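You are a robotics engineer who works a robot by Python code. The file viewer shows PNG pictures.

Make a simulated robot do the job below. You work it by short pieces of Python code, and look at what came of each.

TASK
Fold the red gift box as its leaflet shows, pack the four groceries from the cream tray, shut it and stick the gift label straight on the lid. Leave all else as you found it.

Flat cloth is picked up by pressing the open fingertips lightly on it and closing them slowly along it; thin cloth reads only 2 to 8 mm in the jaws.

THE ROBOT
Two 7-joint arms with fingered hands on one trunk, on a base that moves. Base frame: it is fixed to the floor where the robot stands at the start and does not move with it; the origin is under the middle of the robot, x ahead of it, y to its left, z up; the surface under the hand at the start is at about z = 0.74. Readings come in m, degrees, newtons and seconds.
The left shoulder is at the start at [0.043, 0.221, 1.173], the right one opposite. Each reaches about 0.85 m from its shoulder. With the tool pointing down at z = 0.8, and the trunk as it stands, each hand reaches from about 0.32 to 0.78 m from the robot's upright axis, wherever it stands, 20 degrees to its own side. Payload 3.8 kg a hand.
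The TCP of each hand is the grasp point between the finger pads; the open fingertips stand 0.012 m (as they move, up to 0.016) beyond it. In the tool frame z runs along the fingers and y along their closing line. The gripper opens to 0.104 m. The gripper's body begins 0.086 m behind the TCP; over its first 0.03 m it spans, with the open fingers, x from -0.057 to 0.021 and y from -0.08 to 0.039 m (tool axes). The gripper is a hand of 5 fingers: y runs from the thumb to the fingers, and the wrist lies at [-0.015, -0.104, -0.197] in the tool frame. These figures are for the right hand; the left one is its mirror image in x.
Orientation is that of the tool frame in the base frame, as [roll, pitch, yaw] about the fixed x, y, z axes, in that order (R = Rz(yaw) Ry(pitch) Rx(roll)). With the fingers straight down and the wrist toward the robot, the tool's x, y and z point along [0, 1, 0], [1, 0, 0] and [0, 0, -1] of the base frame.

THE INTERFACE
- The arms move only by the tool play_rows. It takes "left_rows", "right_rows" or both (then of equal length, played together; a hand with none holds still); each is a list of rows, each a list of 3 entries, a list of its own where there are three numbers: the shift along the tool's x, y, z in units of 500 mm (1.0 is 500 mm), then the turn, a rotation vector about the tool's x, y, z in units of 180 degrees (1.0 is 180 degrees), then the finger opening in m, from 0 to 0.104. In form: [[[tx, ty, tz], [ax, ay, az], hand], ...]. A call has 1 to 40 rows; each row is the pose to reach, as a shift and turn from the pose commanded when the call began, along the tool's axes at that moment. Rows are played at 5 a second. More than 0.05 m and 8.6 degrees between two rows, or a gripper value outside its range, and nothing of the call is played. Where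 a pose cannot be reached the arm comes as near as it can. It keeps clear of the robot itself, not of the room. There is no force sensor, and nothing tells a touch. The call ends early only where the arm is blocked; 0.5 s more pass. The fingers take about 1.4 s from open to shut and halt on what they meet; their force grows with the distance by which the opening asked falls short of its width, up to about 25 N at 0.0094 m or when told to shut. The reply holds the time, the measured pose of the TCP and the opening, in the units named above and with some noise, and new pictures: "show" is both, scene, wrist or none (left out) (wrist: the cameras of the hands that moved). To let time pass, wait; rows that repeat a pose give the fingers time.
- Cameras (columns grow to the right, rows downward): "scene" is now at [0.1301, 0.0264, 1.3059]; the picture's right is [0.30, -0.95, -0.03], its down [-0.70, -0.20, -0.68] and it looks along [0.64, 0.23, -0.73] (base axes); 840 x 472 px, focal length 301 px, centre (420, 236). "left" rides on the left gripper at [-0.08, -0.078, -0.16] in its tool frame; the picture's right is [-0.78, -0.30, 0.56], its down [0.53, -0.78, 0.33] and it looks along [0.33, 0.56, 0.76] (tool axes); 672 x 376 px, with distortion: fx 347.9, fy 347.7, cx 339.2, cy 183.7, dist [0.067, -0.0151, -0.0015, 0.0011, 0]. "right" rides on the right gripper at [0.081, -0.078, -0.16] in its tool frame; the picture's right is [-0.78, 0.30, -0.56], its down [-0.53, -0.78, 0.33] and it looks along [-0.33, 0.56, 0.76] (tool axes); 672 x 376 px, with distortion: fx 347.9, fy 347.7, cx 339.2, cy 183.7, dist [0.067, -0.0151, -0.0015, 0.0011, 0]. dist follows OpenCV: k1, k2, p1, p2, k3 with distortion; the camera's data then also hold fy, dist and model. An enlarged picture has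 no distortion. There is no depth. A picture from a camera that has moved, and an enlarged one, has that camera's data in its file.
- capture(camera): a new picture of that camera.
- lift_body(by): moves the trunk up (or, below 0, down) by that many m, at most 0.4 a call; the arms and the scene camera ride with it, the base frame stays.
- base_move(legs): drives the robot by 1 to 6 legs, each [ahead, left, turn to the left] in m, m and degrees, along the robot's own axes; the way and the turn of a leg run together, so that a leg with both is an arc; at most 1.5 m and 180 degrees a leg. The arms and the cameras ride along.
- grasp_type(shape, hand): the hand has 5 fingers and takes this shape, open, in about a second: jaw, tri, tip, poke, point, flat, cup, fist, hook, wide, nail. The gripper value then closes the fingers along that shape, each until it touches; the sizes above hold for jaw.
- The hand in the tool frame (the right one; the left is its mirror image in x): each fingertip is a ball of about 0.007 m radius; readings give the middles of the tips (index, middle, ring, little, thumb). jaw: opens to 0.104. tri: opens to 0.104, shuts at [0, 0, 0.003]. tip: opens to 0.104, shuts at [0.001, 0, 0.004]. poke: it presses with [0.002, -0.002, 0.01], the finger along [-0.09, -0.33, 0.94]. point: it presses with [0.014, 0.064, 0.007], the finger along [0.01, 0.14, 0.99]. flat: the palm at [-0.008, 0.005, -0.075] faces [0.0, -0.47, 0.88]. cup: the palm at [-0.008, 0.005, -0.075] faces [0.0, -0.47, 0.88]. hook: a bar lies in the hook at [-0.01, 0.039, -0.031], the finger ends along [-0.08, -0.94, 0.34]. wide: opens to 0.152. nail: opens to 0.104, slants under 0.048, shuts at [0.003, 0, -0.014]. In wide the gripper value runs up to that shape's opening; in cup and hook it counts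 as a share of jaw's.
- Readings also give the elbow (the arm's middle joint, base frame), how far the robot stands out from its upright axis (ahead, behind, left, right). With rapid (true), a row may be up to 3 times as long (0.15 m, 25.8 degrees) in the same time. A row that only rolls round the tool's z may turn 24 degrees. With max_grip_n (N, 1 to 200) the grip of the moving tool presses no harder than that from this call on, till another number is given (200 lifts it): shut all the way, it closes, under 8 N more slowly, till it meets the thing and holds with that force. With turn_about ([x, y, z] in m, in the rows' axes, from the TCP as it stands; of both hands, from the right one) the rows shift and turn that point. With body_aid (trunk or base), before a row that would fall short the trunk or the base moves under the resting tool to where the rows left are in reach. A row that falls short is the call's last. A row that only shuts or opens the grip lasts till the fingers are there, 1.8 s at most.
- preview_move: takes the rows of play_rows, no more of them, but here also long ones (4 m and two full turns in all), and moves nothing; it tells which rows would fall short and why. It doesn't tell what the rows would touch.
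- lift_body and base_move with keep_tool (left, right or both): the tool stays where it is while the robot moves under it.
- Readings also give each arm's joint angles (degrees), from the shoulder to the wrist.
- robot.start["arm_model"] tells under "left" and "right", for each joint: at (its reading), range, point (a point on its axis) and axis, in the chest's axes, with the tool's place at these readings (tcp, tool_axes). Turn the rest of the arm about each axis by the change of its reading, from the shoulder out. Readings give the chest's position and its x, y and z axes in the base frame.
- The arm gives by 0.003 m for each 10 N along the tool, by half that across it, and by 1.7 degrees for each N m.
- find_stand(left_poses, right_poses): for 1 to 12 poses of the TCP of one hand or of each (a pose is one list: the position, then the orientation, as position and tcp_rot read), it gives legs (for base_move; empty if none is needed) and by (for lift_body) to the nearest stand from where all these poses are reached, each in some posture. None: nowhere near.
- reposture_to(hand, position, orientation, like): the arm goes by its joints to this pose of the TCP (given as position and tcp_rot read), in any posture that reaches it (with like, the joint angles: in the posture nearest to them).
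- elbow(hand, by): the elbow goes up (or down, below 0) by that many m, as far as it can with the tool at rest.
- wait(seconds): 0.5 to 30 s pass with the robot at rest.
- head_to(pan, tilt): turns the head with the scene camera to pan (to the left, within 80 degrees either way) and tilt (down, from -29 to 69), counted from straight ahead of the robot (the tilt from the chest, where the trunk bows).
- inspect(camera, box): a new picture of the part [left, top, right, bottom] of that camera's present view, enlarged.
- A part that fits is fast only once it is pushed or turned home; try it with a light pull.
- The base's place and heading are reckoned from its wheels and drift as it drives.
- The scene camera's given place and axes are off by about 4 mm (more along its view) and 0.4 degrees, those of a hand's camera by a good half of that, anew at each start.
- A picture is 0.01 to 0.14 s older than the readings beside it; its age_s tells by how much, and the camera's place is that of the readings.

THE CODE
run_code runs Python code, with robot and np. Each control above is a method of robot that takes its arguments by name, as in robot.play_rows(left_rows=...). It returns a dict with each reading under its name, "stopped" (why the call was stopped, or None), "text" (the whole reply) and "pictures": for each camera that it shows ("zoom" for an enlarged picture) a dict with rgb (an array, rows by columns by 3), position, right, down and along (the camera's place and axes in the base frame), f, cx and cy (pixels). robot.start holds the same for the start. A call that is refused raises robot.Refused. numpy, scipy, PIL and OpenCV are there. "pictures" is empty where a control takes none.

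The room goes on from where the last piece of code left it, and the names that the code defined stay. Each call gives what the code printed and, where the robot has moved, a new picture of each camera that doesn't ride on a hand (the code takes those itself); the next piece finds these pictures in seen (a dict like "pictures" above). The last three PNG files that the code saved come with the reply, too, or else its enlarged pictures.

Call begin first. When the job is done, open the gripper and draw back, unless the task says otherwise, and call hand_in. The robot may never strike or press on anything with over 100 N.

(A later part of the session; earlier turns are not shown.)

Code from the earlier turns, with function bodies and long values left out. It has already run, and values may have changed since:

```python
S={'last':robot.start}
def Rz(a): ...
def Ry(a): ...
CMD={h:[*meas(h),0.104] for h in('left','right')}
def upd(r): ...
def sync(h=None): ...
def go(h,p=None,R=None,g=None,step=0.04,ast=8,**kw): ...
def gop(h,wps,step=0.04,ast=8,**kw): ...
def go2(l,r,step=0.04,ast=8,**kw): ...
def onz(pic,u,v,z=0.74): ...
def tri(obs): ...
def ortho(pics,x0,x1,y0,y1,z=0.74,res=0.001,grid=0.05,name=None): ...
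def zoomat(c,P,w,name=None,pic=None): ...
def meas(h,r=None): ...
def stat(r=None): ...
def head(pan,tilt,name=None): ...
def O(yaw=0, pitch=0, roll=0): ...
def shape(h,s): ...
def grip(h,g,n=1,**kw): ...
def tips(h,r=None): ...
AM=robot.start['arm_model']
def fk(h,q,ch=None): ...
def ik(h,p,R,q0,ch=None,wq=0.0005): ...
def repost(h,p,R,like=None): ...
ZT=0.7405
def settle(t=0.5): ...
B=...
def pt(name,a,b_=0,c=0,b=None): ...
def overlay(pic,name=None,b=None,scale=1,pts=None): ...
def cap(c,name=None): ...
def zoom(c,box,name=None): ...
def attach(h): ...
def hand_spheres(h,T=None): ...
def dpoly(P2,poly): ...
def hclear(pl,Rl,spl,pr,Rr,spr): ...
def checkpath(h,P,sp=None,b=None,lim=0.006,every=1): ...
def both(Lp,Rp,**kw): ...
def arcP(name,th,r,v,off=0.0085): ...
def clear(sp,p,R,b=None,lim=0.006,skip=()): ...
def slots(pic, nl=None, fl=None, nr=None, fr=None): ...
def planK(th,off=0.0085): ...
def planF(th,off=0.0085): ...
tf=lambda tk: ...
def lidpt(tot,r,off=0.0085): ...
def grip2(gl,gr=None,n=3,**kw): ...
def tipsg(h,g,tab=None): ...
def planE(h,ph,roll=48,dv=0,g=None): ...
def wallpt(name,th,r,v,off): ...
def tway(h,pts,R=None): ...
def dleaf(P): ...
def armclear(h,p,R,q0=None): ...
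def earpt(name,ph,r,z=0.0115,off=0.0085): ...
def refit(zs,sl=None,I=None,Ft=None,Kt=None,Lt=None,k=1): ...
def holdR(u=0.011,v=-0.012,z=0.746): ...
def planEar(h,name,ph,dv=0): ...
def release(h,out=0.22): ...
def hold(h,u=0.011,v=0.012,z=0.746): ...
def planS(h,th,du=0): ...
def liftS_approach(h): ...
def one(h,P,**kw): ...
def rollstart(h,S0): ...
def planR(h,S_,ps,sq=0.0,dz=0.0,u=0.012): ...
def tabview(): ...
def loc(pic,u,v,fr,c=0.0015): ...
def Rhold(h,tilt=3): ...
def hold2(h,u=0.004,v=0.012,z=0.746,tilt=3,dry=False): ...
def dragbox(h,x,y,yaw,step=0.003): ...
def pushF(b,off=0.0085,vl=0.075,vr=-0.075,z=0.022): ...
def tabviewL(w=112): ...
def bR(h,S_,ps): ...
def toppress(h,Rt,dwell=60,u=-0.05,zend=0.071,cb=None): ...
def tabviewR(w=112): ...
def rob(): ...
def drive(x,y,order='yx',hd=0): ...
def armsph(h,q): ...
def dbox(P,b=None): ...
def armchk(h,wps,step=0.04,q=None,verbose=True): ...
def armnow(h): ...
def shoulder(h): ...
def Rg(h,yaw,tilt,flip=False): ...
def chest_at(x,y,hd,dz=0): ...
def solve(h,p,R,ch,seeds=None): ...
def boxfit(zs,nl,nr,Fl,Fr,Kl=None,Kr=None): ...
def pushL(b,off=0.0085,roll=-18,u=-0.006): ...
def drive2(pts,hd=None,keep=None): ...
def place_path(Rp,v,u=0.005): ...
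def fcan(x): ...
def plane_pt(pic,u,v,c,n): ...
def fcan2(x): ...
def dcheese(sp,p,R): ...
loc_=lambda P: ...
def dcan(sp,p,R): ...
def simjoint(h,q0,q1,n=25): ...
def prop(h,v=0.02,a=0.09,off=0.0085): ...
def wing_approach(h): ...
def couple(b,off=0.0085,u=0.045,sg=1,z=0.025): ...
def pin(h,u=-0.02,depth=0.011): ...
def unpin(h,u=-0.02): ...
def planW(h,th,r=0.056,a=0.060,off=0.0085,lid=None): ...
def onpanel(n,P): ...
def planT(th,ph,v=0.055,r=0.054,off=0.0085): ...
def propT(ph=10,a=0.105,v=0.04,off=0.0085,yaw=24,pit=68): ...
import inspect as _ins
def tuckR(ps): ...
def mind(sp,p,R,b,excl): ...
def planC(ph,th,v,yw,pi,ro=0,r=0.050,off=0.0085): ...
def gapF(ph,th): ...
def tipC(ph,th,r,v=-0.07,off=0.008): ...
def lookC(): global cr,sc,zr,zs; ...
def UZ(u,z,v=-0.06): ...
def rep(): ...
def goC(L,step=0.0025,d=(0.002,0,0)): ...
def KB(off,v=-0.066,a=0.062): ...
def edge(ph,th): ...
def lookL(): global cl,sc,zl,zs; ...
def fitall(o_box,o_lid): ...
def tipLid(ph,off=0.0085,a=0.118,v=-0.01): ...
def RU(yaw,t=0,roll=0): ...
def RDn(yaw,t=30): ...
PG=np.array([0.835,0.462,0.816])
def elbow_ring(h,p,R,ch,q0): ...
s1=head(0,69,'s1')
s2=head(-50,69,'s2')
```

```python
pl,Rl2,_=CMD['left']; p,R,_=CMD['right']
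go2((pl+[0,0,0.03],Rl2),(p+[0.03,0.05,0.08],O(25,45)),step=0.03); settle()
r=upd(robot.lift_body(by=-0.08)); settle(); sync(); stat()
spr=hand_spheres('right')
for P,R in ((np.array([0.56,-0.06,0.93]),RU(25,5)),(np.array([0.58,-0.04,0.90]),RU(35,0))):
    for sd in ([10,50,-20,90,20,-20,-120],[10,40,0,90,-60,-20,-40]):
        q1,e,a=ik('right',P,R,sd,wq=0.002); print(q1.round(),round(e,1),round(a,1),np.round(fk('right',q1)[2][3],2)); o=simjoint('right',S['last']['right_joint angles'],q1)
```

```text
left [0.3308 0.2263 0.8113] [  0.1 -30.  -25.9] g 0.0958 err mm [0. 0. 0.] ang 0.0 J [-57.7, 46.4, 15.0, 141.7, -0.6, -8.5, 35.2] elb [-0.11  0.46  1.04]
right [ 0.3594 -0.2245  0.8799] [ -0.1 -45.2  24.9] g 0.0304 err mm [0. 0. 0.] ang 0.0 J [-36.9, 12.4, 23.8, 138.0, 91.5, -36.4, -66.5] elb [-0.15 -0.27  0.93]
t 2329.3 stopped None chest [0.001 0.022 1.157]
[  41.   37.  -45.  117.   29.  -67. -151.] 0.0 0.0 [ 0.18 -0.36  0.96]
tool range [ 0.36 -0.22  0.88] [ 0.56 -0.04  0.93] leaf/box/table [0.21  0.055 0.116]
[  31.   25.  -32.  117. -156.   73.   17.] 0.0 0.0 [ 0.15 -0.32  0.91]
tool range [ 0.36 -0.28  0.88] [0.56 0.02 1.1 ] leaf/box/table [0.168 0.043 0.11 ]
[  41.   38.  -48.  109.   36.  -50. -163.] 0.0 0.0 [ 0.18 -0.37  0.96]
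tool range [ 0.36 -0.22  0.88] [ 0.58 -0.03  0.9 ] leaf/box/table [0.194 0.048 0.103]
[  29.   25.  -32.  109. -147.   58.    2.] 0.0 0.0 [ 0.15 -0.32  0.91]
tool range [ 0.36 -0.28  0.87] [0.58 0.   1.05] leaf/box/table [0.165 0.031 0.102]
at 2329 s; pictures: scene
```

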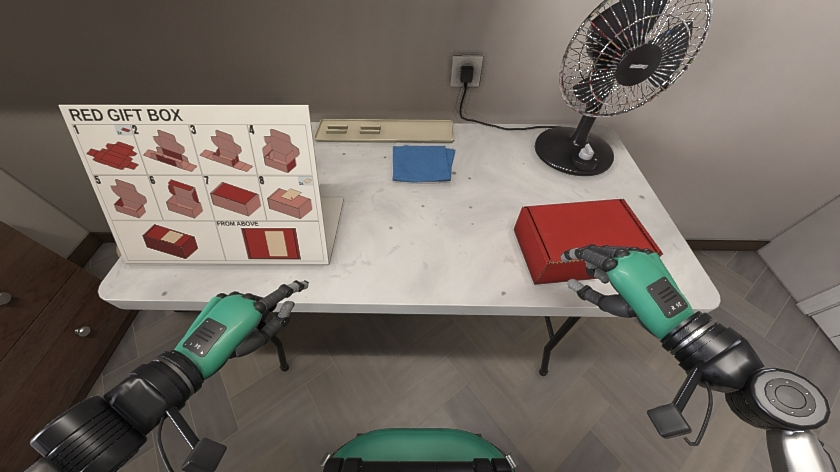

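```python
def placepose(b,ry=80,pit=24):
    R=Rz(b['yaw'])@Ry(pit)@RU(ry,0)
    P=pt('base',0.057-0.105*np.cos(np.radians(pit)),-0.03,0.078+0.105*np.sin(np.radians(pit)),b=b)
    return P,R
sds=[[30,40,-30,90,30,-30,-150],[30,25,-30,100,-147,58,2],[30,40,-30,90,-60,-30,-60],[20,20,0,90,-90,60,-60],[20,20,0,90,60,-60,-170]]
def bestsol(h,P,R,ch,sds=sds):
    lo,hi=np.array(AM[h]['range']).T; out=[]
    for sd in sds:
        q,e,a=ik(h,P,R,sd,ch,wq=0.001)
        if e<1 and a<0.5: out.append((round(float(np.minimum(q-lo,hi-q).min())),q.round().tolist(),np.round(fk(h,q,ch)[2][3],2).tolist()))
    return sorted(out,reverse=True)[:2]
for (x,y,hd) in ((0.05,-0.25,0),(0.0,-0.35,0),(0.0,-0.45,20),(0.0,-0.55,35),(-0.02,-0.6,50)):
    print((x,y,hd),bestsol('right',*placepose(B),chest_at(x,y,hd)))
for byaw in (-30,-60):
    b=dict(B); b.update(x=0.55,y=-0.1,yaw=byaw)
    for (x,y,hd) in ((0.05,-0.05,0),(0.05,-0.15,15)):
        print(byaw,(x,y,hd),bestsol('right',*placepose(b),chest_at(x,y,hd)))
```

```text
(0.05, -0.25, 0) [(37, [41.0, 64.0, -52.0, 107.0, -63.0, 66.0, -51.0], [0.2, -0.72, 1.04]), (23, [16.0, 39.0, -13.0, 107.0, -87.0, 92.0, -44.0], [0.16, -0.64, 0.93])]
(0.0, -0.35, 0) [(47, [55.0, 46.0, -64.0, 97.0, -69.0, 63.0, -42.0], [0.22, -0.76, 1.01]), (25, [29.0, 24.0, -24.0, 97.0, -98.0, 90.0, -39.0], [0.17, -0.67, 0.91])]
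(0.0, -0.45, 20) [(33, [44.0, 61.0, -57.0, 111.0, -75.0, 47.0, -28.0], [0.31, -0.83, 1.03]), (33, [15.0, 32.0, -15.0, 111.0, -101.0, 77.0, -27.0], [0.23, -0.76, 0.91])]
(0.0, -0.55, 35) [(29, [9.0, 34.0, -11.0, 115.0, -107.0, 68.0, -16.0], [0.29, -0.81, 0.91]), (29, [8.0, 28.0, -7.0, 115.0, -111.0, 74.0, -18.0], [0.27, -0.79, 0.89])]
(-0.02, -0.6, 50) [(27, [27.0, 80.0, -46.0, 117.0, -77.0, 24.0, -12.0], [0.42, -0.85, 1.09]), (27, [-1.0, 31.0, 7.0, 117.0, -110.0, 69.0, -15.0], [0.29, -0.81, 0.9])]
-30 (0.05, -0.05, 0) [(21, [7.0, 36.0, -17.0, 123.0, -113.0, 63.0, -9.0], [0.12, -0.43, 0.91]), (21, [3.0, 23.0, -9.0, 123.0, -119.0, 74.0, -15.0], [0.11, -0.37, 0.88])]
-30 (0.05, -0.15, 15) [(13, [48.0, 69.0, -73.0, 131.0, 42.0, -27.0, -131.0], [0.31, -0.58, 1.06]), (13, [16.0, 60.0, -38.0, 131.0, 50.0, -38.0, -150.0], [0.26, -0.57, 0.99])]
-60 (0.05, -0.05, 0) [(12, [38.0, 52.0, -66.0, 132.0, 13.0, -50.0, -105.0], [0.21, -0.48, 0.98]), (12, [10.0, 36.0, -38.0, 132.0, 17.0, -56.0, -133.0], [0.13, -0.42, 0.91])]
-60 (0.05, -0.15, 15) [(11, [28.0, 44.0, -59.0, 133.0, -0.0, -65.0, -98.0], [0.29, -0.5, 0.94]), (11, [4.0, 26.0, -37.0, 133.0, -2.0, -64.0, -124.0], [0.19, -0.45, 0.88])]
at 2329 s; pictures: none, as the robot has not moved
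```

```python
p,R,_=CMD['right']
go('right',np.array([0.44,-0.13,0.92]),O(25,50),step=0.03); settle()
P=np.array([0.60,-0.03,0.90]); R=RU(32,15)
q1,e,a=ik('right',P,R,[35,45,-45,105,25,-40,-135],wq=0.002); print(q1.round(),round(e,1)); o=simjoint('right',S['last']['right_joint angles'],q1)
assert o[:,3:].min()>0.06
r=repost('right',P,R,like=q1); settle(); stat()
cr=cap('right','cr')
```

```text
[  56.   31.  -55.  101.   44.  -69. -160.] 0.0
tool range [ 0.44 -0.13  0.9 ] [0.6  0.01 0.92] leaf/box/table [0.15  0.095 0.123]
left [0.3304 0.2249 0.8095] [  0.1 -30.  -25.9] g 0.0958 err mm [-0.5 -1.4 -1.8] ang 0.0 J [-58.0, 46.4, 15.4, 142.0, -0.5, -8.5, 35.3] elb [-0.11  0.47  1.04]
right [ 0.5999 -0.0303  0.8994] [   0.4   75.1 -147.7] g 0.0304 err mm [-0.1 -0.3 -0.6] ang 0.2 J [56.6, 31.8, -55.4, 100.9, 44.0, -68.1, -159.1] elb [ 0.23 -0.34  0.99]
t 2334.7 stopped None chest [0.003 0.022 1.154]
at 2335 s; pictures: scene, cr.png
```

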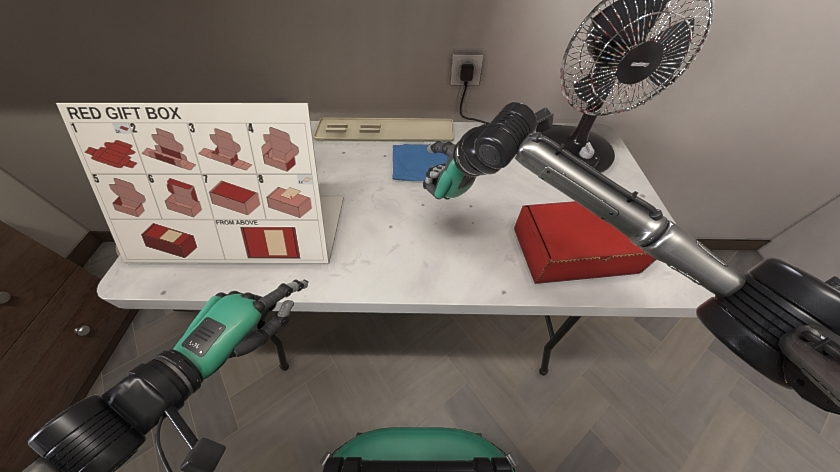

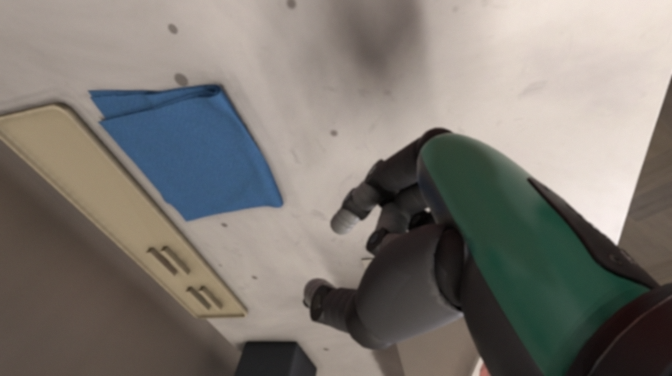

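```python
def stage(w,pts=None,hd=None):
    if w:
        o=armchk('right',w,step=0.02); assert o[:,4:].min()>20
        gop('right',w,step=0.025,ast=6); settle()
    if pts is not None: drive2(pts,hd=hd,keep='right')
    stat(); print(armnow('right'))
stage([(np.array([0.63,-0.02,0.89]),RU(42,15))],[(0.01,0.015)],28)
stage([(np.array([0.73,0.07,0.88]),RU(58,10))])
sc=head(-25,45,'sc')
```

```text
ikerr 0.0  leaf arm 287 hand 199  box arm 169 hand 132 q [  70.   33.  -70.   89.   62.  -56. -172.] elb [ 0.26 -0.35  1.03]
robot [ 0.014  0.025 28.2  ]
left [0.1997 0.3693 0.8098] [  0.1 -30.1   4.8] g 0.0958 err mm [0. 0. 0.] ang 0.0 J [-57.9, 46.4, 15.3, 141.9, -0.6, -8.5, 35.3] elb [-0.3   0.35  1.04]
right [ 0.6308 -0.0144  0.8901] [   0.    75.3 -137.6] g 0.0304 err mm [0. 0. 0.] ang 0.0 J [51.0, 86.6, -61.0, 121.4, 58.5, -41.6, -147.8] elb [ 0.33 -0.38  1.13]
t 2341.9 stopped None chest [0.021 0.026 1.153]
leaf arm 284 hand 195  box arm 201 hand 136
None
ikerr 5.3  leaf arm 206 hand 164  box arm 189 hand 146 q [ 115.   58. -135.   92.   90.  -16. -172.] elb [ 0.42 -0.28  1.18]
Traceback (most recent call last):
  File "code307", line 9, in <module>
    stage([(np.array([0.73,0.07,0.88]),RU(58,10))])
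    ~~~~~^^^^^^^^^^^^^^^^^^^^^^^^^^^^^^^^^^^^^^^^^^
  File "code307", line 5, in stage
    gop('right',w,step=0.025,ast=6); settle()
    ~~~^^^^^^^^^^^^^^^^^^^^^^^^^^^^
  File "code2", line 67, in gop
    return play(L=P,**kw) if h=='left' else play(Rr=P,**kw)
                                            ~~~~^^^^^^^^^^^
  File "code43", line 12, in play
    if 'every row is in reach' not in t: raise RuntimeError('preview: '+t)
                                         ^^^^^^^^^^^^^^^^^^^^^^^^^^^^^^^^^
RuntimeError: preview: right hand would fall short: row 5, 6 (row 5: joint 7 at its end (1 is at the shoulder); short by 0.019 m and 2.0 degrees; another posture of the arm reaches the last pose; with body_aid the robot looks for a place from which the rows are in reach)
right fingertips at the last pose, as now bent (base frame): [[0.69, 0.247, 0.858], [0.667, 0.207, 0.892], [0.65, 0.204, 0.896], [0.637, 0.203, 0.899], [0.692, 0.254, 0.902]]
at 2342 s; pictures: scene
```

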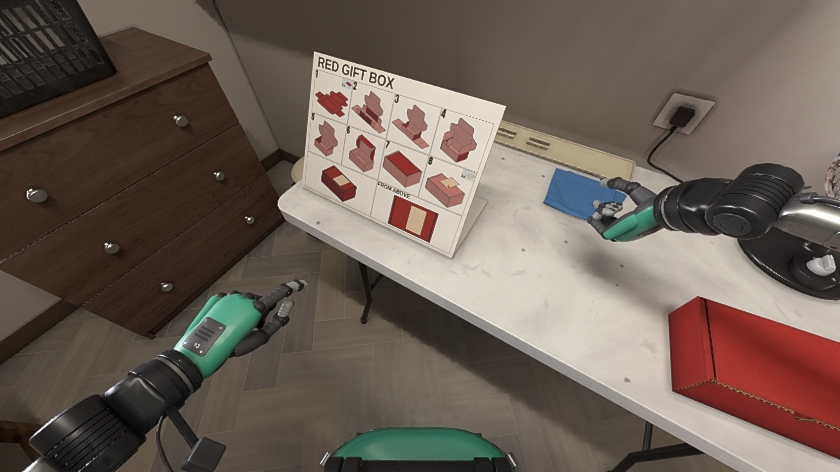

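```python
P=np.array([0.70,0.04,0.90]); R=RU(62,12)
q1,e,a=ik('right',P,R,[50,60,-55,95,-100,35,0],wq=0.002); print(q1.round(),round(e,1),np.round(fk('right',q1)[2][3],2)); o=simjoint('right',S['last']['right_joint angles'],q1)
print(np.round(o[::3],3))
assert o[:,3:].min()>0.05
r=repost('right',P,R,like=q1); settle(); stat()
```

```text
[ 53.  70. -53.  96. -94.  46. -17.] 0.0 [ 0.37 -0.34  1.07]
tool range [ 0.63 -0.02  0.89] [0.7  0.1  1.04] leaf/box/table [0.086 0.135 0.114]
[[ 0.629 -0.015  0.89   0.196  0.135  0.114]
 [ 0.678  0.002  0.944  0.177  0.177  0.152]
 [ 0.699  0.025  0.996  0.153  0.188  0.192]
 [ 0.697  0.05   1.032  0.128  0.189  0.22 ]
 [ 0.683  0.075  1.044  0.109  0.19   0.23 ]
 [ 0.668  0.093  1.03   0.09   0.191  0.218]
 [ 0.663  0.096  0.993  0.091  0.193  0.19 ]
 [ 0.673  0.08   0.945  0.117  0.195  0.154]
 [ 0.7    0.04   0.9    0.174  0.19   0.122]]
left [0.1997 0.3693 0.8098] [  0.1 -30.1   4.8] g 0.0958 err mm [0. 0. 0.] ang 0.0 J [-58.2, 46.4, 15.6, 142.2, -0.5, -8.6, 35.4] elb [-0.3   0.35  1.04]
right [0.6994 0.0396 0.8986] [  -0.5   78.2 -118.5] g 0.0304 err mm [-0.6 -0.4 -1.4] ang 0.2 J [52.6, 69.7, -51.7, 95.9, -93.6, 46.3, -17.0] elb [ 0.37 -0.34  1.07]
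t 2346.2 stopped None chest [0.022 0.024 1.154]
at 2346 s; pictures: scene
```

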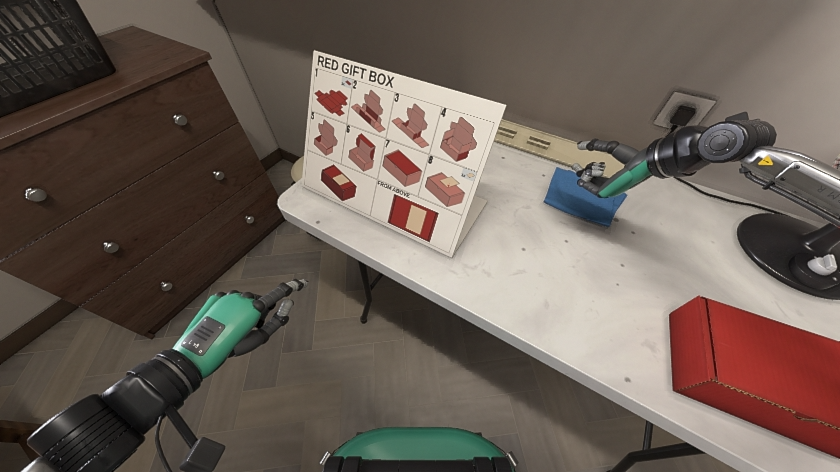

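```python
def fanclr():
    A=armsph('right',S['last']['right_joint angles']); return round(float((np.linalg.norm(A[:,:3]-[0.80,-0.43,1.07],axis=1)-0.17-A[:,3]).min()),3)
stage([(np.array([0.78,0.13,0.885]),RU(74,10))],[(0.04,0.02)],56); print(fanclr())
stage([(np.array([0.81,0.25,0.875]),RU(78,8))]); print(fanclr())
sc=head(-22,45,'sc'); cr=cap('right','cr')
```

```text
ikerr 0.0  leaf arm 201 hand 164  box arm 150 hand 202 q [ 67.  40. -52.  53. -88.  58. -49.] elb [ 0.43 -0.2   1.04]
robot [ 0.038  0.017 56.4  ]
left [0.0413 0.4097 0.8103] [  0.1 -30.1  32.8] g 0.0958 err mm [0. 0. 0.] ang 0.0 J [-58.2, 46.4, 15.6, 142.2, -0.5, -8.6, 35.4] elb [-0.39  0.16  1.04]
right [0.7804 0.1312 0.8847] [   0.6   80.1 -105.4] g 0.0304 err mm [0. 0. 0.] ang 0.0 J [31.3, 99.7, -53.3, 88.9, -36.4, 27.9, -60.5] elb [ 0.49 -0.22  1.17]
t 2353.8 stopped None chest [0.045 0.025 1.152]
leaf arm 202 hand 167  box arm 252 hand 257
None
0.143
ikerr 0.0  leaf arm 135 hand 121  box arm 191 hand 267 q [ 47.  72. -46.  69. -70.  43. -46.] elb [ 0.52 -0.15  1.07]
left [0.0413 0.4097 0.8104] [  0.1 -30.1  32.8] g 0.0958 err mm [0.  0.  0.1] ang 0.0 J [-58.2, 46.4, 15.6, 142.2, -0.5, -8.6, 35.4] elb [-0.39  0.16  1.04]
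right [0.8095 0.2499 0.8751] [   0.    82.  -102.1] g 0.0304 err mm [-0.5 -0.1  0.1] ang 0.1 J [43.8, 70.7, -41.5, 68.8, -72.7, 43.9, -45.1] elb [ 0.52 -0.14  1.07]
t 2355.9 stopped None chest [0.045 0.025 1.152]
leaf arm 135 hand 121  box arm 185 hand 340
None
0.159
at 2357 s; pictures: scene, sc.png, cr.png
```

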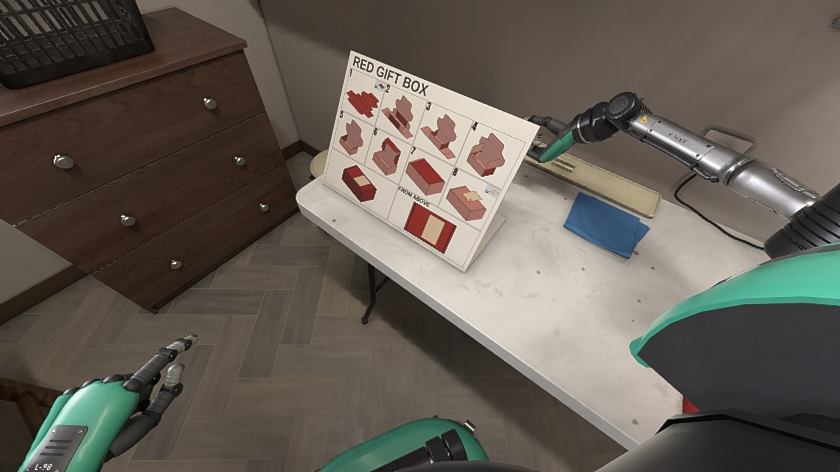

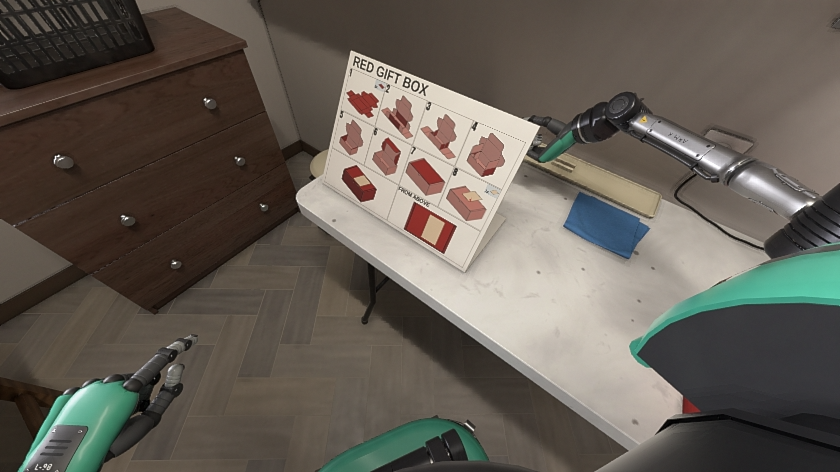

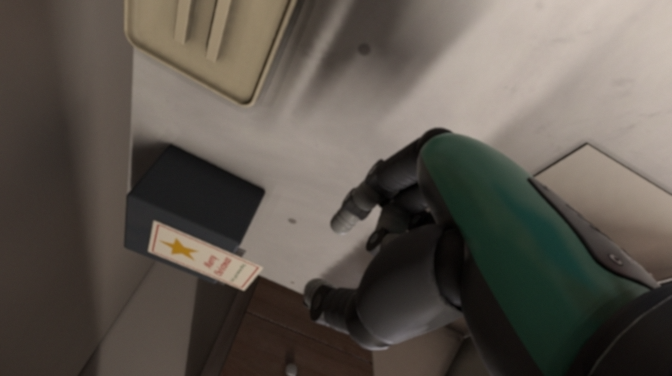

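```python
zA=zoom('right',[110,130,330,310],'zA')
s1=head(70,45,'s1')
```

```text
at 2359 s; pictures: scene, zA.png, s1.png
```

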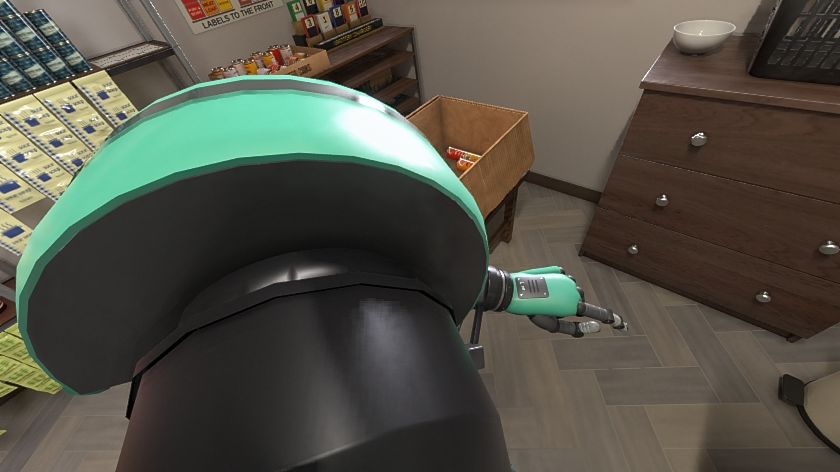

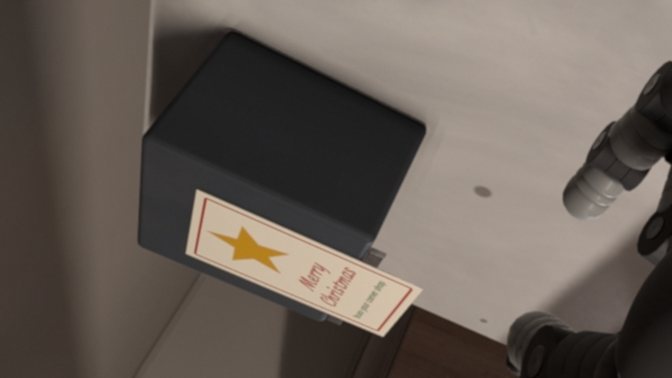

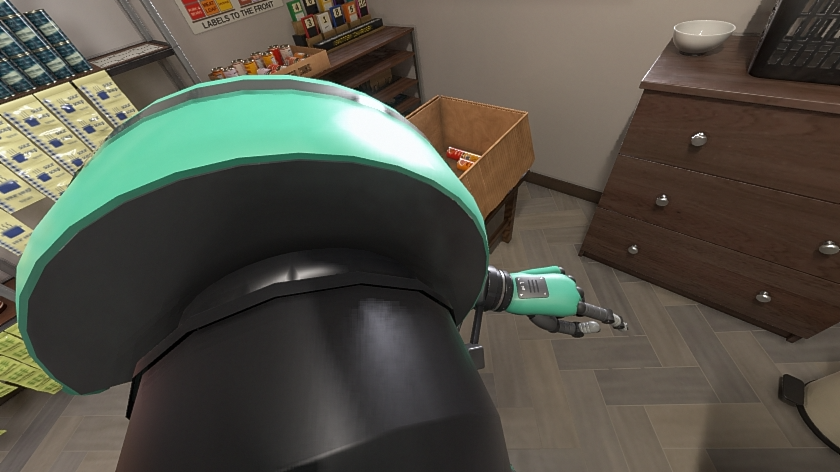

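```python
print('bin leg',onz(s1,509,242,0),'stack foot',onz(s1,55,392,0),onz(s1,5,400,0))
for uv in ((422,290),(383,336),(187,254),(197,190)): print('label',np.round(onz(zA,*uv,0.816),4))
for uv in ((426,127),(232,31)): print('block foot',np.round(onz(zA,*uv,ZT),4))
for (x,y,hd) in ((0.12,0.02,75),(0.14,0.02,80),(0.15,0.03,72)):
    print((x,y,hd),*elbow_ring('right',PG,RU(80,0),chest_at(x,y,hd),S['last']['right_joint angles']))
```

```text
bin leg [-0.3524  1.1903  0.    ] stack foot [-1.7364 -0.6368  0.    ] [-1.9181 -0.8     0.    ]
label [0.8227 0.4279 0.816 ]
label [0.8256 0.5021 0.816 ]
label [0.9376 0.4983 0.816 ]
label [0.9348 0.4226 0.816 ]
block foot [0.8552 0.4089 0.7405]
block foot [0.9609 0.4045 0.7405]
(0.12, 0.02, 75) 0.0 0.558 [-3, 25, 45, 56, 58, 57] [ 32.  67. -38.  64. -67.  23. -46.]
(0.14, 0.02, 80) 0.0 0.533 [-3, 31, 54, 66, 69, 69] [ 14.  78. -32.  73. -52.  14. -49.]
(0.15, 0.03, 72) 0.0 0.536 [6, 39, 61, 72, 75, 75] [ 35.  69. -45.  72. -76.  19. -33.]
at 2359 s; pictures: none, as the robot has not moved
```

```python
head(-30,40)
drive2([(0.038,0.017)],hd=76,keep='right'); stat(); print(fanclr())
drive2([(0.13,0.015)],keep='right'); stat(); armnow('right'); print(fanclr())
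stage([(np.array([0.815,0.345,0.845]),RU(80,4))])
cr=cap('right','cr'); zB=zoomat('right',np.array([0.86,0.46,0.81]),330,'zB',cr); sc=cap('scene','sc')
```

```text
robot [ 0.035  0.015 76.   ]
left [-0.0911  0.3892  0.8103] [  0.1 -30.1  52.4] g 0.0958 err mm [0. 0. 0.] ang 0.0 J [-58.2, 46.4, 15.6, 142.2, -0.5, -8.6, 35.4] elb [-0.42  0.01  1.04]
right [0.8098 0.2503 0.874 ] [   0.    81.6 -101.8] g 0.0304 err mm [0. 0. 0.] ang 0.0 J [32.8, 106.5, -71.3, 78.9, 4.6, 28.4, -90.6] elb [ 0.54 -0.08  1.2 ]
t 2365.2 stopped None chest [0.04  0.025 1.151]
0.218
robot [ 0.13   0.017 75.5  ]
left [0.0052 0.3878 0.8101] [  0.1 -30.1  52.4] g 0.0958 err mm [0. 0. 0.] ang 0.0 J [-58.2, 46.4, 15.6, 142.2, -0.5, -8.6, 35.4] elb [-0.32  0.01  1.04]
right [0.8107 0.2493 0.8762] [  -0.7   81.7 -102.6] g 0.0304 err mm [0. 0. 0.] ang 0.0 J [42.3, 116.4, -80.8, 104.3, 10.2, 13.5, -97.6] elb [ 0.61 -0.11  1.24]
t 2368.1 stopped None chest [0.137 0.026 1.153]
leaf arm 138 hand 122  box arm 339 hand 342
0.165
ikerr 0.0  leaf arm 102 hand 102  box arm 324 hand 349 q [ 34. 100. -67.  93.   3.   9. -92.] elb [ 0.64 -0.06  1.17]
left [0.0049 0.3878 0.8101] [  0.1 -30.1  52.4] g 0.0958 err mm [-0.2 -0.   0. ] ang 0.0 J [-58.2, 46.4, 15.6, 142.2, -0.5, -8.6, 35.4] elb [-0.32  0.01  1.04]
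right [0.8154 0.344  0.8448] [  2.9  86.1 -97.1] g 0.0304 err mm [ 0.4 -1.  -0.2] ang 0.2 J [33.3, 99.7, -66.1, 92.7, 2.8, 9.2, -91.8] elb [ 0.64 -0.06  1.17]
t 2370.4 stopped None chest [0.137 0.027 1.152]
leaf arm 101 hand 103  box arm 323 hand 392
None
at 2370 s; pictures: scene, cr.png, zB.png, sc.png
```

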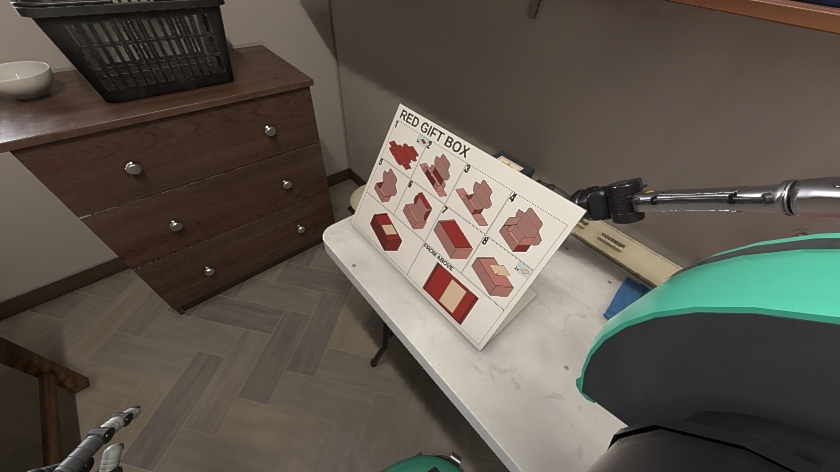

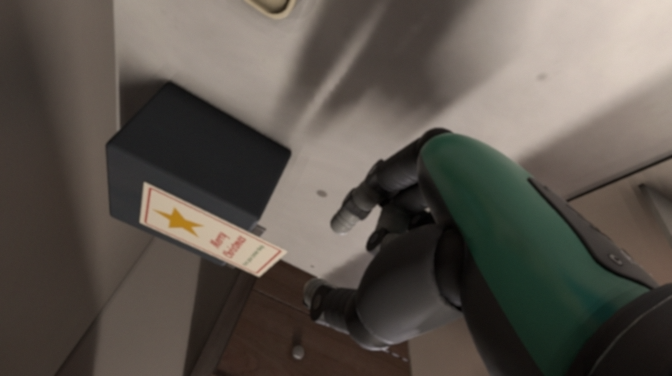

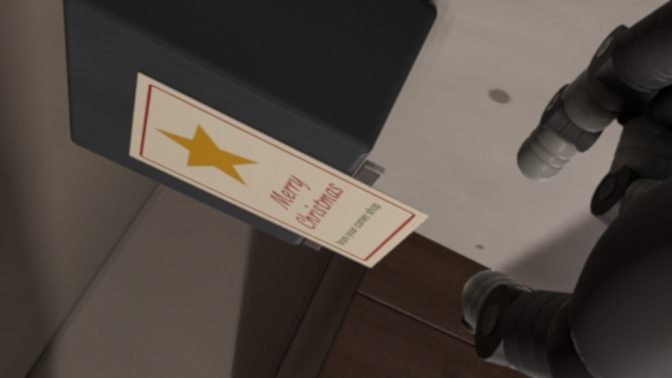

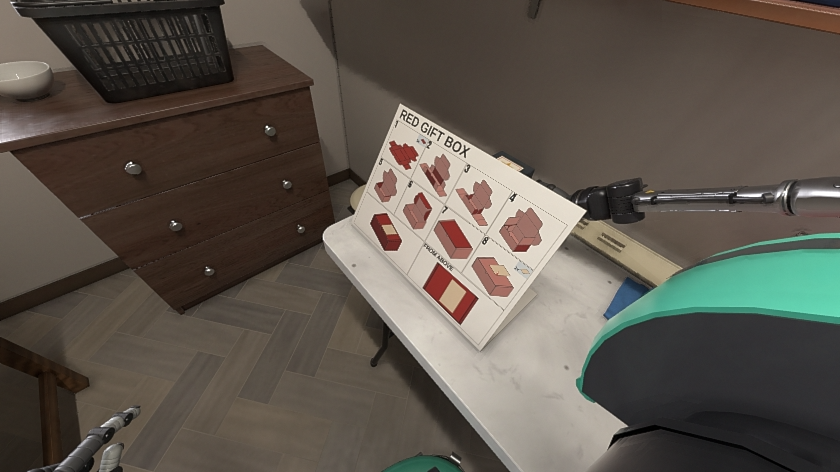

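```python
stage([(np.array([0.815,0.40,0.905]),RU(80,14))])
cr=cap('right','cr'); zC=zoomat('right',np.array([0.86,0.46,0.81]),330,'zC',cr)
```

```text
ikerr 0.0  leaf arm 95 hand 95  box arm 345 hand 412 q [-16. 120. -22.  91.  -3.  15. -62.] elb [0.63 0.03 1.26]
left [0.0046 0.3895 0.8094] [  0.1 -30.1  52.4] g 0.0958 err mm [-0.6  1.7 -0.7] ang 0.0 J [-57.9, 46.4, 15.3, 141.9, -0.6, -8.5, 35.3] elb [-0.32  0.01  1.04]
right [0.8145 0.4011 0.9043] [  0.4  76.1 -99.7] g 0.0304 err mm [-0.5  1.1 -0.7] ang 0.2 J [-14.3, 117.0, -20.1, 90.4, -17.6, 15.2, -50.7] elb [0.63 0.01 1.25]
t 2372.2 stopped None chest [0.134 0.026 1.154]
leaf arm 109 hand 102  box arm 355 hand 493
None
at 2372 s; pictures: scene, cr.png, zC.png
```

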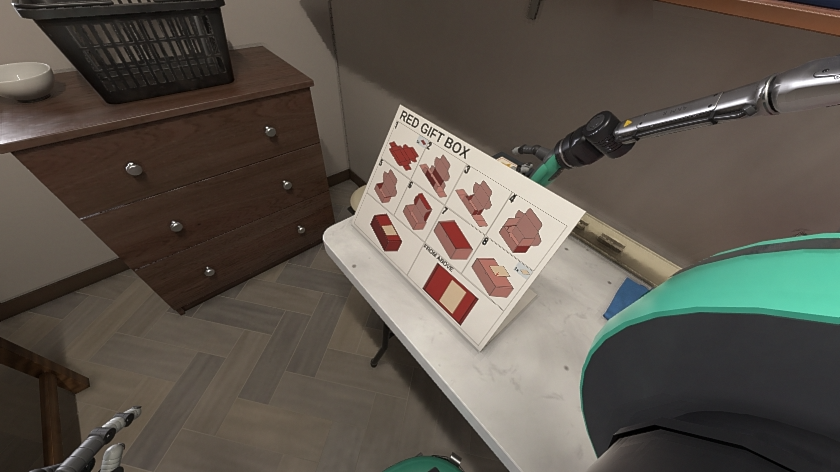

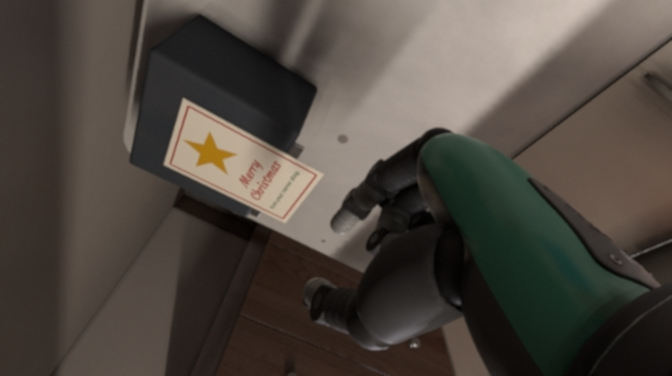

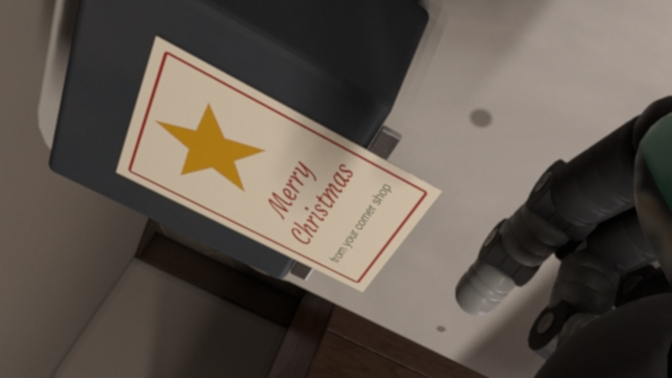

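```python
LC=[]
for nm,a,b_ in (('nr',(429,214),(441,192)),('nl',(370,268),(363,292)),('fl',(129,155),(116,172)),('fr',(138,72),(157,36)),('bar',(384,171),(403,137)),('barL',(319,250),(304,280)),('block foot',(436,8),(428,12))):
    P,e=tri([(zB,*a),(zC,*b_)]); print(nm,np.round(P,4),e); LC.append(P)
LC=np.array(LC[:4]); print([round(float(np.linalg.norm(LC[i]-LC[(i+1)%4])),4) for i in range(4)])
d=(LC[2]+LC[3]-LC[0]-LC[1]); lyaw=np.degrees(np.arctan2(d[1],d[0])); print('yaw',lyaw)
```

```text
nr [0.8234 0.4319 0.8134] [0.2, 0.2]
nl [0.8267 0.5036 0.8164] [0.2, 0.2]
fl [0.9392 0.4997 0.816 ] [0.0, 0.0]
fr [0.9361 0.4246 0.8155] [0.2, 0.2]
bar [0.8469 0.4167 0.8129] [0.4, 0.4]
barL [0.8509 0.5164 0.814 ] [0.6, 0.6]
block foot [0.8568 0.4079 0.742 ] [0.2, 0.2]
[0.0718, 0.1126, 0.0751, 0.113]
yaw -2.839853588593047
at 2372 s; pictures: none, as the robot has not moved
```

```python
lyaw=-2.4; Rg_=RU(80+lyaw,0); PT=np.array([0.001,0,0.004])
PG=np.array([0.8345,0.4575,0.816]); zt=Rg_[:,2]
spr=hand_spheres('right')
def tcp(P,R): return P-R@PT
p=tcp(PG,Rg_); Pw=p+spr[:,:3]@Rg_.T; print('low',(Pw[:,2]-spr[:,3]).min())
m=(Pw[:,2]-spr[:,3]<0.815)&(Pw[:,1]+spr[:,3]>0.40); print('max x under label',(Pw[m,0]+spr[m,3]).max())
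w=[(tcp(PG-zt*0.075+[0,0,0.04],RU(78,6)),RU(78,6)),(tcp(PG-zt*0.055,Rg_),Rg_)]
o=armchk('right',w+[(p,Rg_)],step=0.02)
stage(w); sync('right'); go('right',tcp(PG-zt*0.05,Rg_),Rg_); settle(); stat()
cr=cap('right'); zD=zoomat('right',PG-zt*0.03,200,'zD',cr); overlay(zD,'ov',pts=np.vstack([LC,tips('right')[[0,4]]]))
```

```text
low 0.7667062528591644
max x under label 0.8409910181947908
ikerr 0.0  leaf arm 65 hand 92  box arm 255 hand 422 q [ 29.  73. -42.  71. -70.  16. -35.] elb [ 0.64 -0.    1.06]
ikerr 0.0  leaf arm 82 hand 92  box arm 265 hand 422 q [  3.  83. -26.  82. -46.   8. -52.] elb [ 0.64 -0.04  1.1 ]
left [0.0047 0.3896 0.8094] [  0.1 -30.1  52.4] g 0.0958 err mm [-0.5  1.8 -0.7] ang 0.0 J [-57.9, 46.4, 15.3, 141.9, -0.6, -8.5, 35.3] elb [-0.32  0.01  1.04]
right [0.8189 0.3985 0.8155] [ 45.   89.9 -57.4] g 0.0304 err mm [-2.  -1.6 -0.5] ang 0.1 J [0.0, 82.4, -23.0, 82.8, -51.0, 7.8, -47.4] elb [ 0.65 -0.04  1.1 ]
t 2374.3 stopped None chest [0.134 0.026 1.154]
leaf arm 82 hand 113  box arm 264 hand 420
None
left [0.0047 0.3895 0.8094] [  0.1 -30.1  52.4] g 0.0958 err mm [-0.5  1.7 -0.7] ang 0.0 J [-57.9, 46.4, 15.3, 141.9, -0.6, -8.5, 35.3] elb [-0.32  0.01  1.04]
code315:10: UserWarning: Gimbal lock detected. Setting third angle to zero since it is not possible to uniquely determine all angles.
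  stage(w); sync('right'); go('right',tcp(PG-zt*0.05,Rg_),Rg_); settle(); stat()
right [0.8225 0.4057 0.816 ] [102.5  90.    0. ] g 0.0304 err mm [0.6 0.7 0. ] ang 0.1 J [5.9, 81.1, -27.4, 81.1, -55.0, 9.0, -44.2] elb [ 0.64 -0.04  1.09]
t 2375.4 stopped None chest [0.134 0.026 1.154]
at 2375 s; pictures: scene, zD.png, ov.png
```

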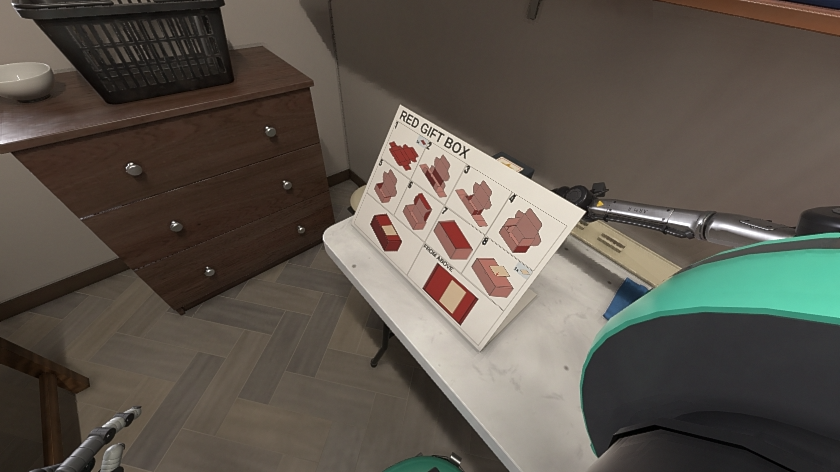

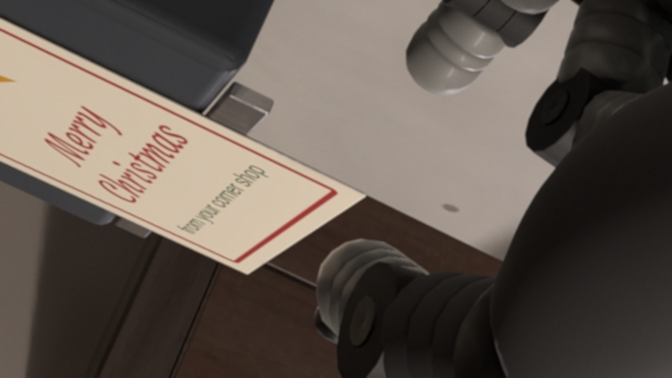

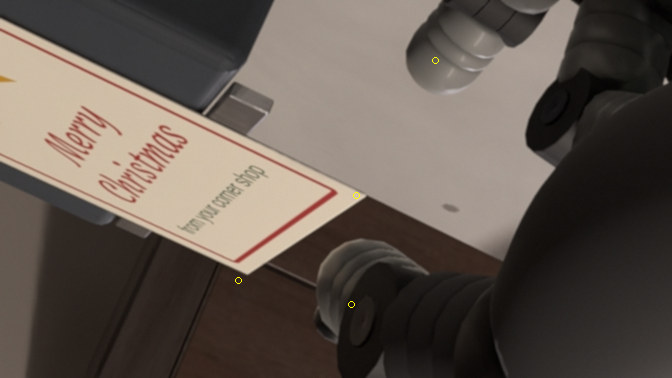

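```python
import warnings; warnings.filterwarnings('ignore')
PG=np.array([0.8335,0.4575,0.8158])
go('right',tcp(PG,Rg_),Rg_,step=0.008); settle(); 
print(np.round(meas('right')[0]+meas('right')[1]@PT,4)); armnow('right')
grip('right',0.012); settle(); print(np.round(tips('right')[[0,4]],4))
cr=cap('right'); zD=zoomat('right',PG,200,'zD',cr)
```

```text
[0.8354 0.4592 0.8161]
leaf arm 64 hand 126  box arm 252 hand 477
[[0.8353 0.4596 0.8029]
 [0.8341 0.4583 0.83  ]]
at 2380 s; pictures: scene, zD.png
```

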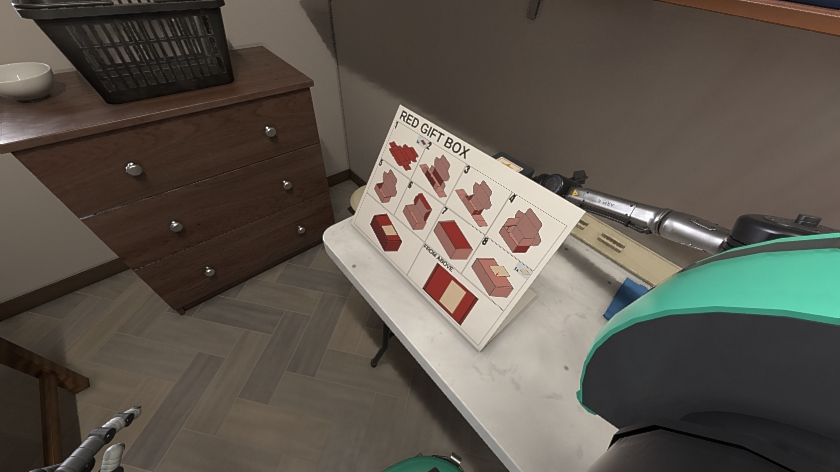

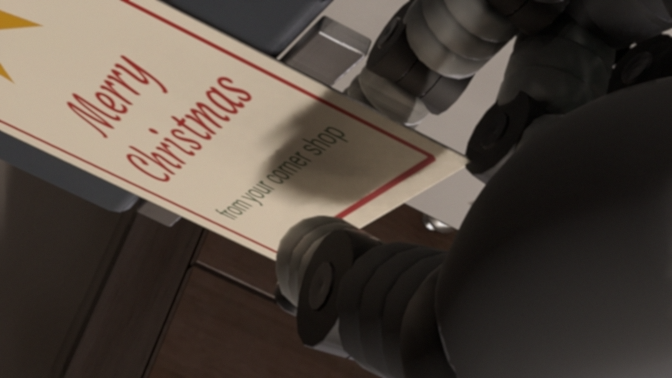

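```python
grip('right',0.005,max_grip_n=14); grip('right',0.0,n=3); settle(); stat(); print(np.round(tips('right')[[0,4]],4),np.round(S['last']['right_fingertips'],4))
cr=cap('right'); zD=zoomat('right',PG+[0.035,0,0],330,'zD',cr)
```

```text
left [0.0048 0.3896 0.8094] [  0.1 -30.1  52.4] g 0.0958 err mm [-0.4  1.7 -0.7] ang 0.0 J [-57.9, 46.4, 15.3, 141.9, -0.6, -8.5, 35.3] elb [-0.32  0.01  1.04]
right [0.8342 0.4552 0.8156] [ 26.6  89.8 -75.8] g 0.0053 err mm [ 2.5  1.4 -0.2] ang 0.2 J [27.5, 71.6, -39.0, 70.9, -73.9, 16.6, -32.3] elb [ 0.64 -0.    1.05]
t 2382.6 stopped None chest [0.135 0.026 1.154]
[[0.841  0.456  0.8119]
 [0.8353 0.4557 0.819 ]] [[ 0.0065  0.0037  0.0023]
 [-0.0084 -0.003  -0.0578]
 [-0.0254 -0.0046 -0.0648]
 [-0.0372 -0.0065 -0.0708]
 [ 0.001  -0.0034  0.0008]]
at 2383 s; pictures: scene, zD.png
```

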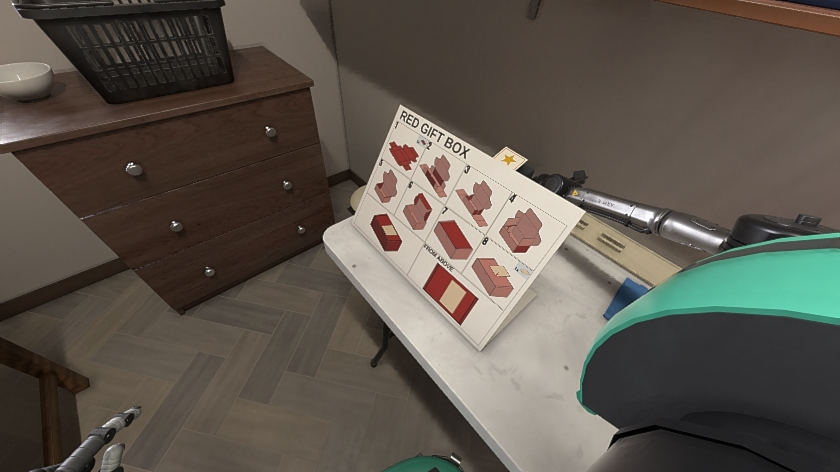

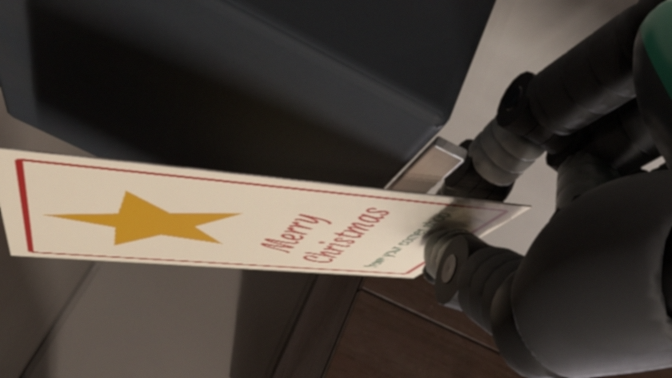

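```python
p,R,_=CMD['right']
go('right',p+[-0.012,0,0.006],R,step=0.003); go('right',p+[-0.016,-0.005,0.03],R,step=0.005); settle(2); 
print(np.round(S['last']['right_fingertips'],4)[[0,4]],S['last']['right_grip_width']); armnow('right')
cr=cap('right','cr'); zE=zoom('right',[100,130,440,320],'zE'); sc=cap('scene'); zF=zoomat('scene',PG+[0.03,0,0.06],110,'zF',sc)
```

```text
[[ 0.0038 -0.0014  0.    ]
 [-0.0066  0.0048 -0.0031]] 0.0029
leaf arm 60 hand 98  box arm 271 hand 473
at 2388 s; pictures: scene, cr.png, zE.png, zF.png
```

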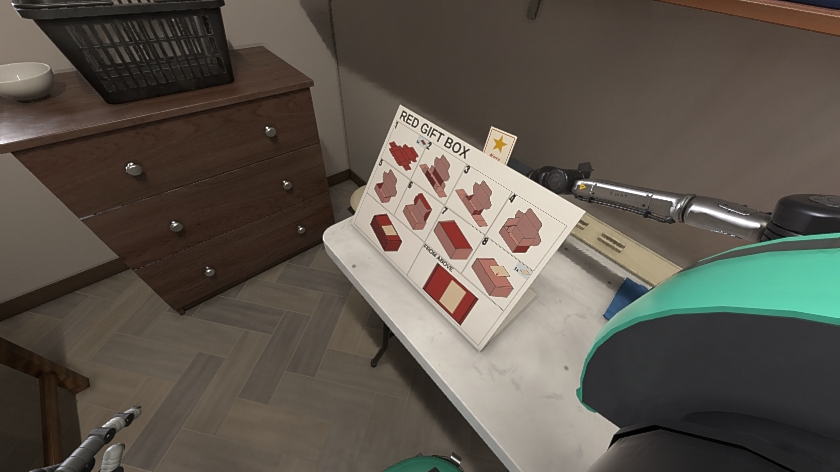

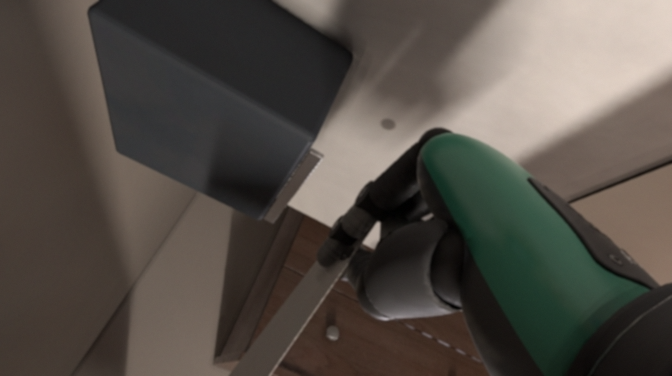

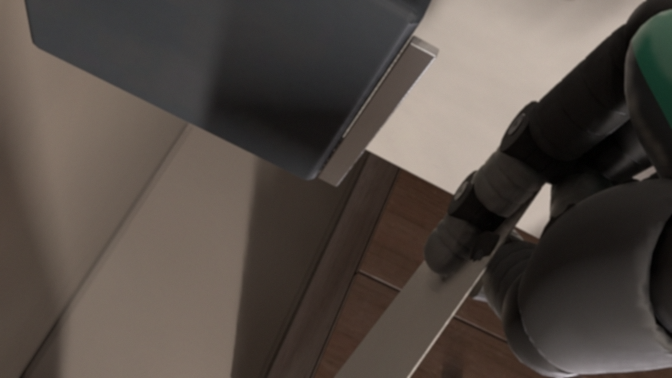

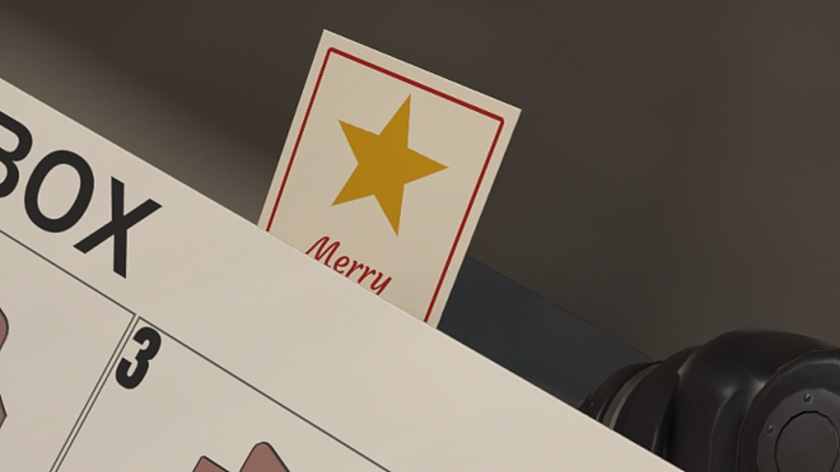

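```python
def ft(): return np.round(np.array(S['last']['right_fingertips'])[[0,4]],4).tolist(),S['last']['right_grip_width']
settle(2); print(ft())
def Rroll(a): return Rz(lyaw)@Ry(a)@RU(80,0)
R=Rroll(25); p=tcp(PG+[-0.001,0,0.014],R)
Pw=p+hand_spheres('right')[:,:3]@R.T; print('low',(Pw[:,2]-spr[:,3]).min()); armchk('right',[(p,R)],step=0.01)
go('right',p,R,step=0.006,ast=4); settle(); print(ft())
for n in (10,7):
    grip('right',0.0,n=3,max_grip_n=n); settle(1.0); print(n,ft())
cr=cap('right','cr'); zE=zoom('right',[100,130,440,320],'zE')
```

```text
([[0.0038, -0.0014, 0.0], [-0.0066, 0.0048, -0.0031]], 0.0029)
low 0.7935807889008987
ikerr 0.0  leaf arm 69 hand 116  box arm 251 hand 479 q [ 29.  68. -29.  60. -55.  41. -37.] elb [0.63 0.01 1.04]
([[0.0028, -0.003, -0.0001], [-0.0066, 0.0048, -0.0031]], 0.0029)
10 ([[0.0039, -0.0029, -0.0005], [-0.0066, 0.0039, -0.0024]], 0.0026)
7 ([[0.0023, -0.0018, 0.0004], [-0.0078, 0.0033, -0.0009]], 0.0014)
at 2396 s; pictures: scene, cr.png, zE.png
```

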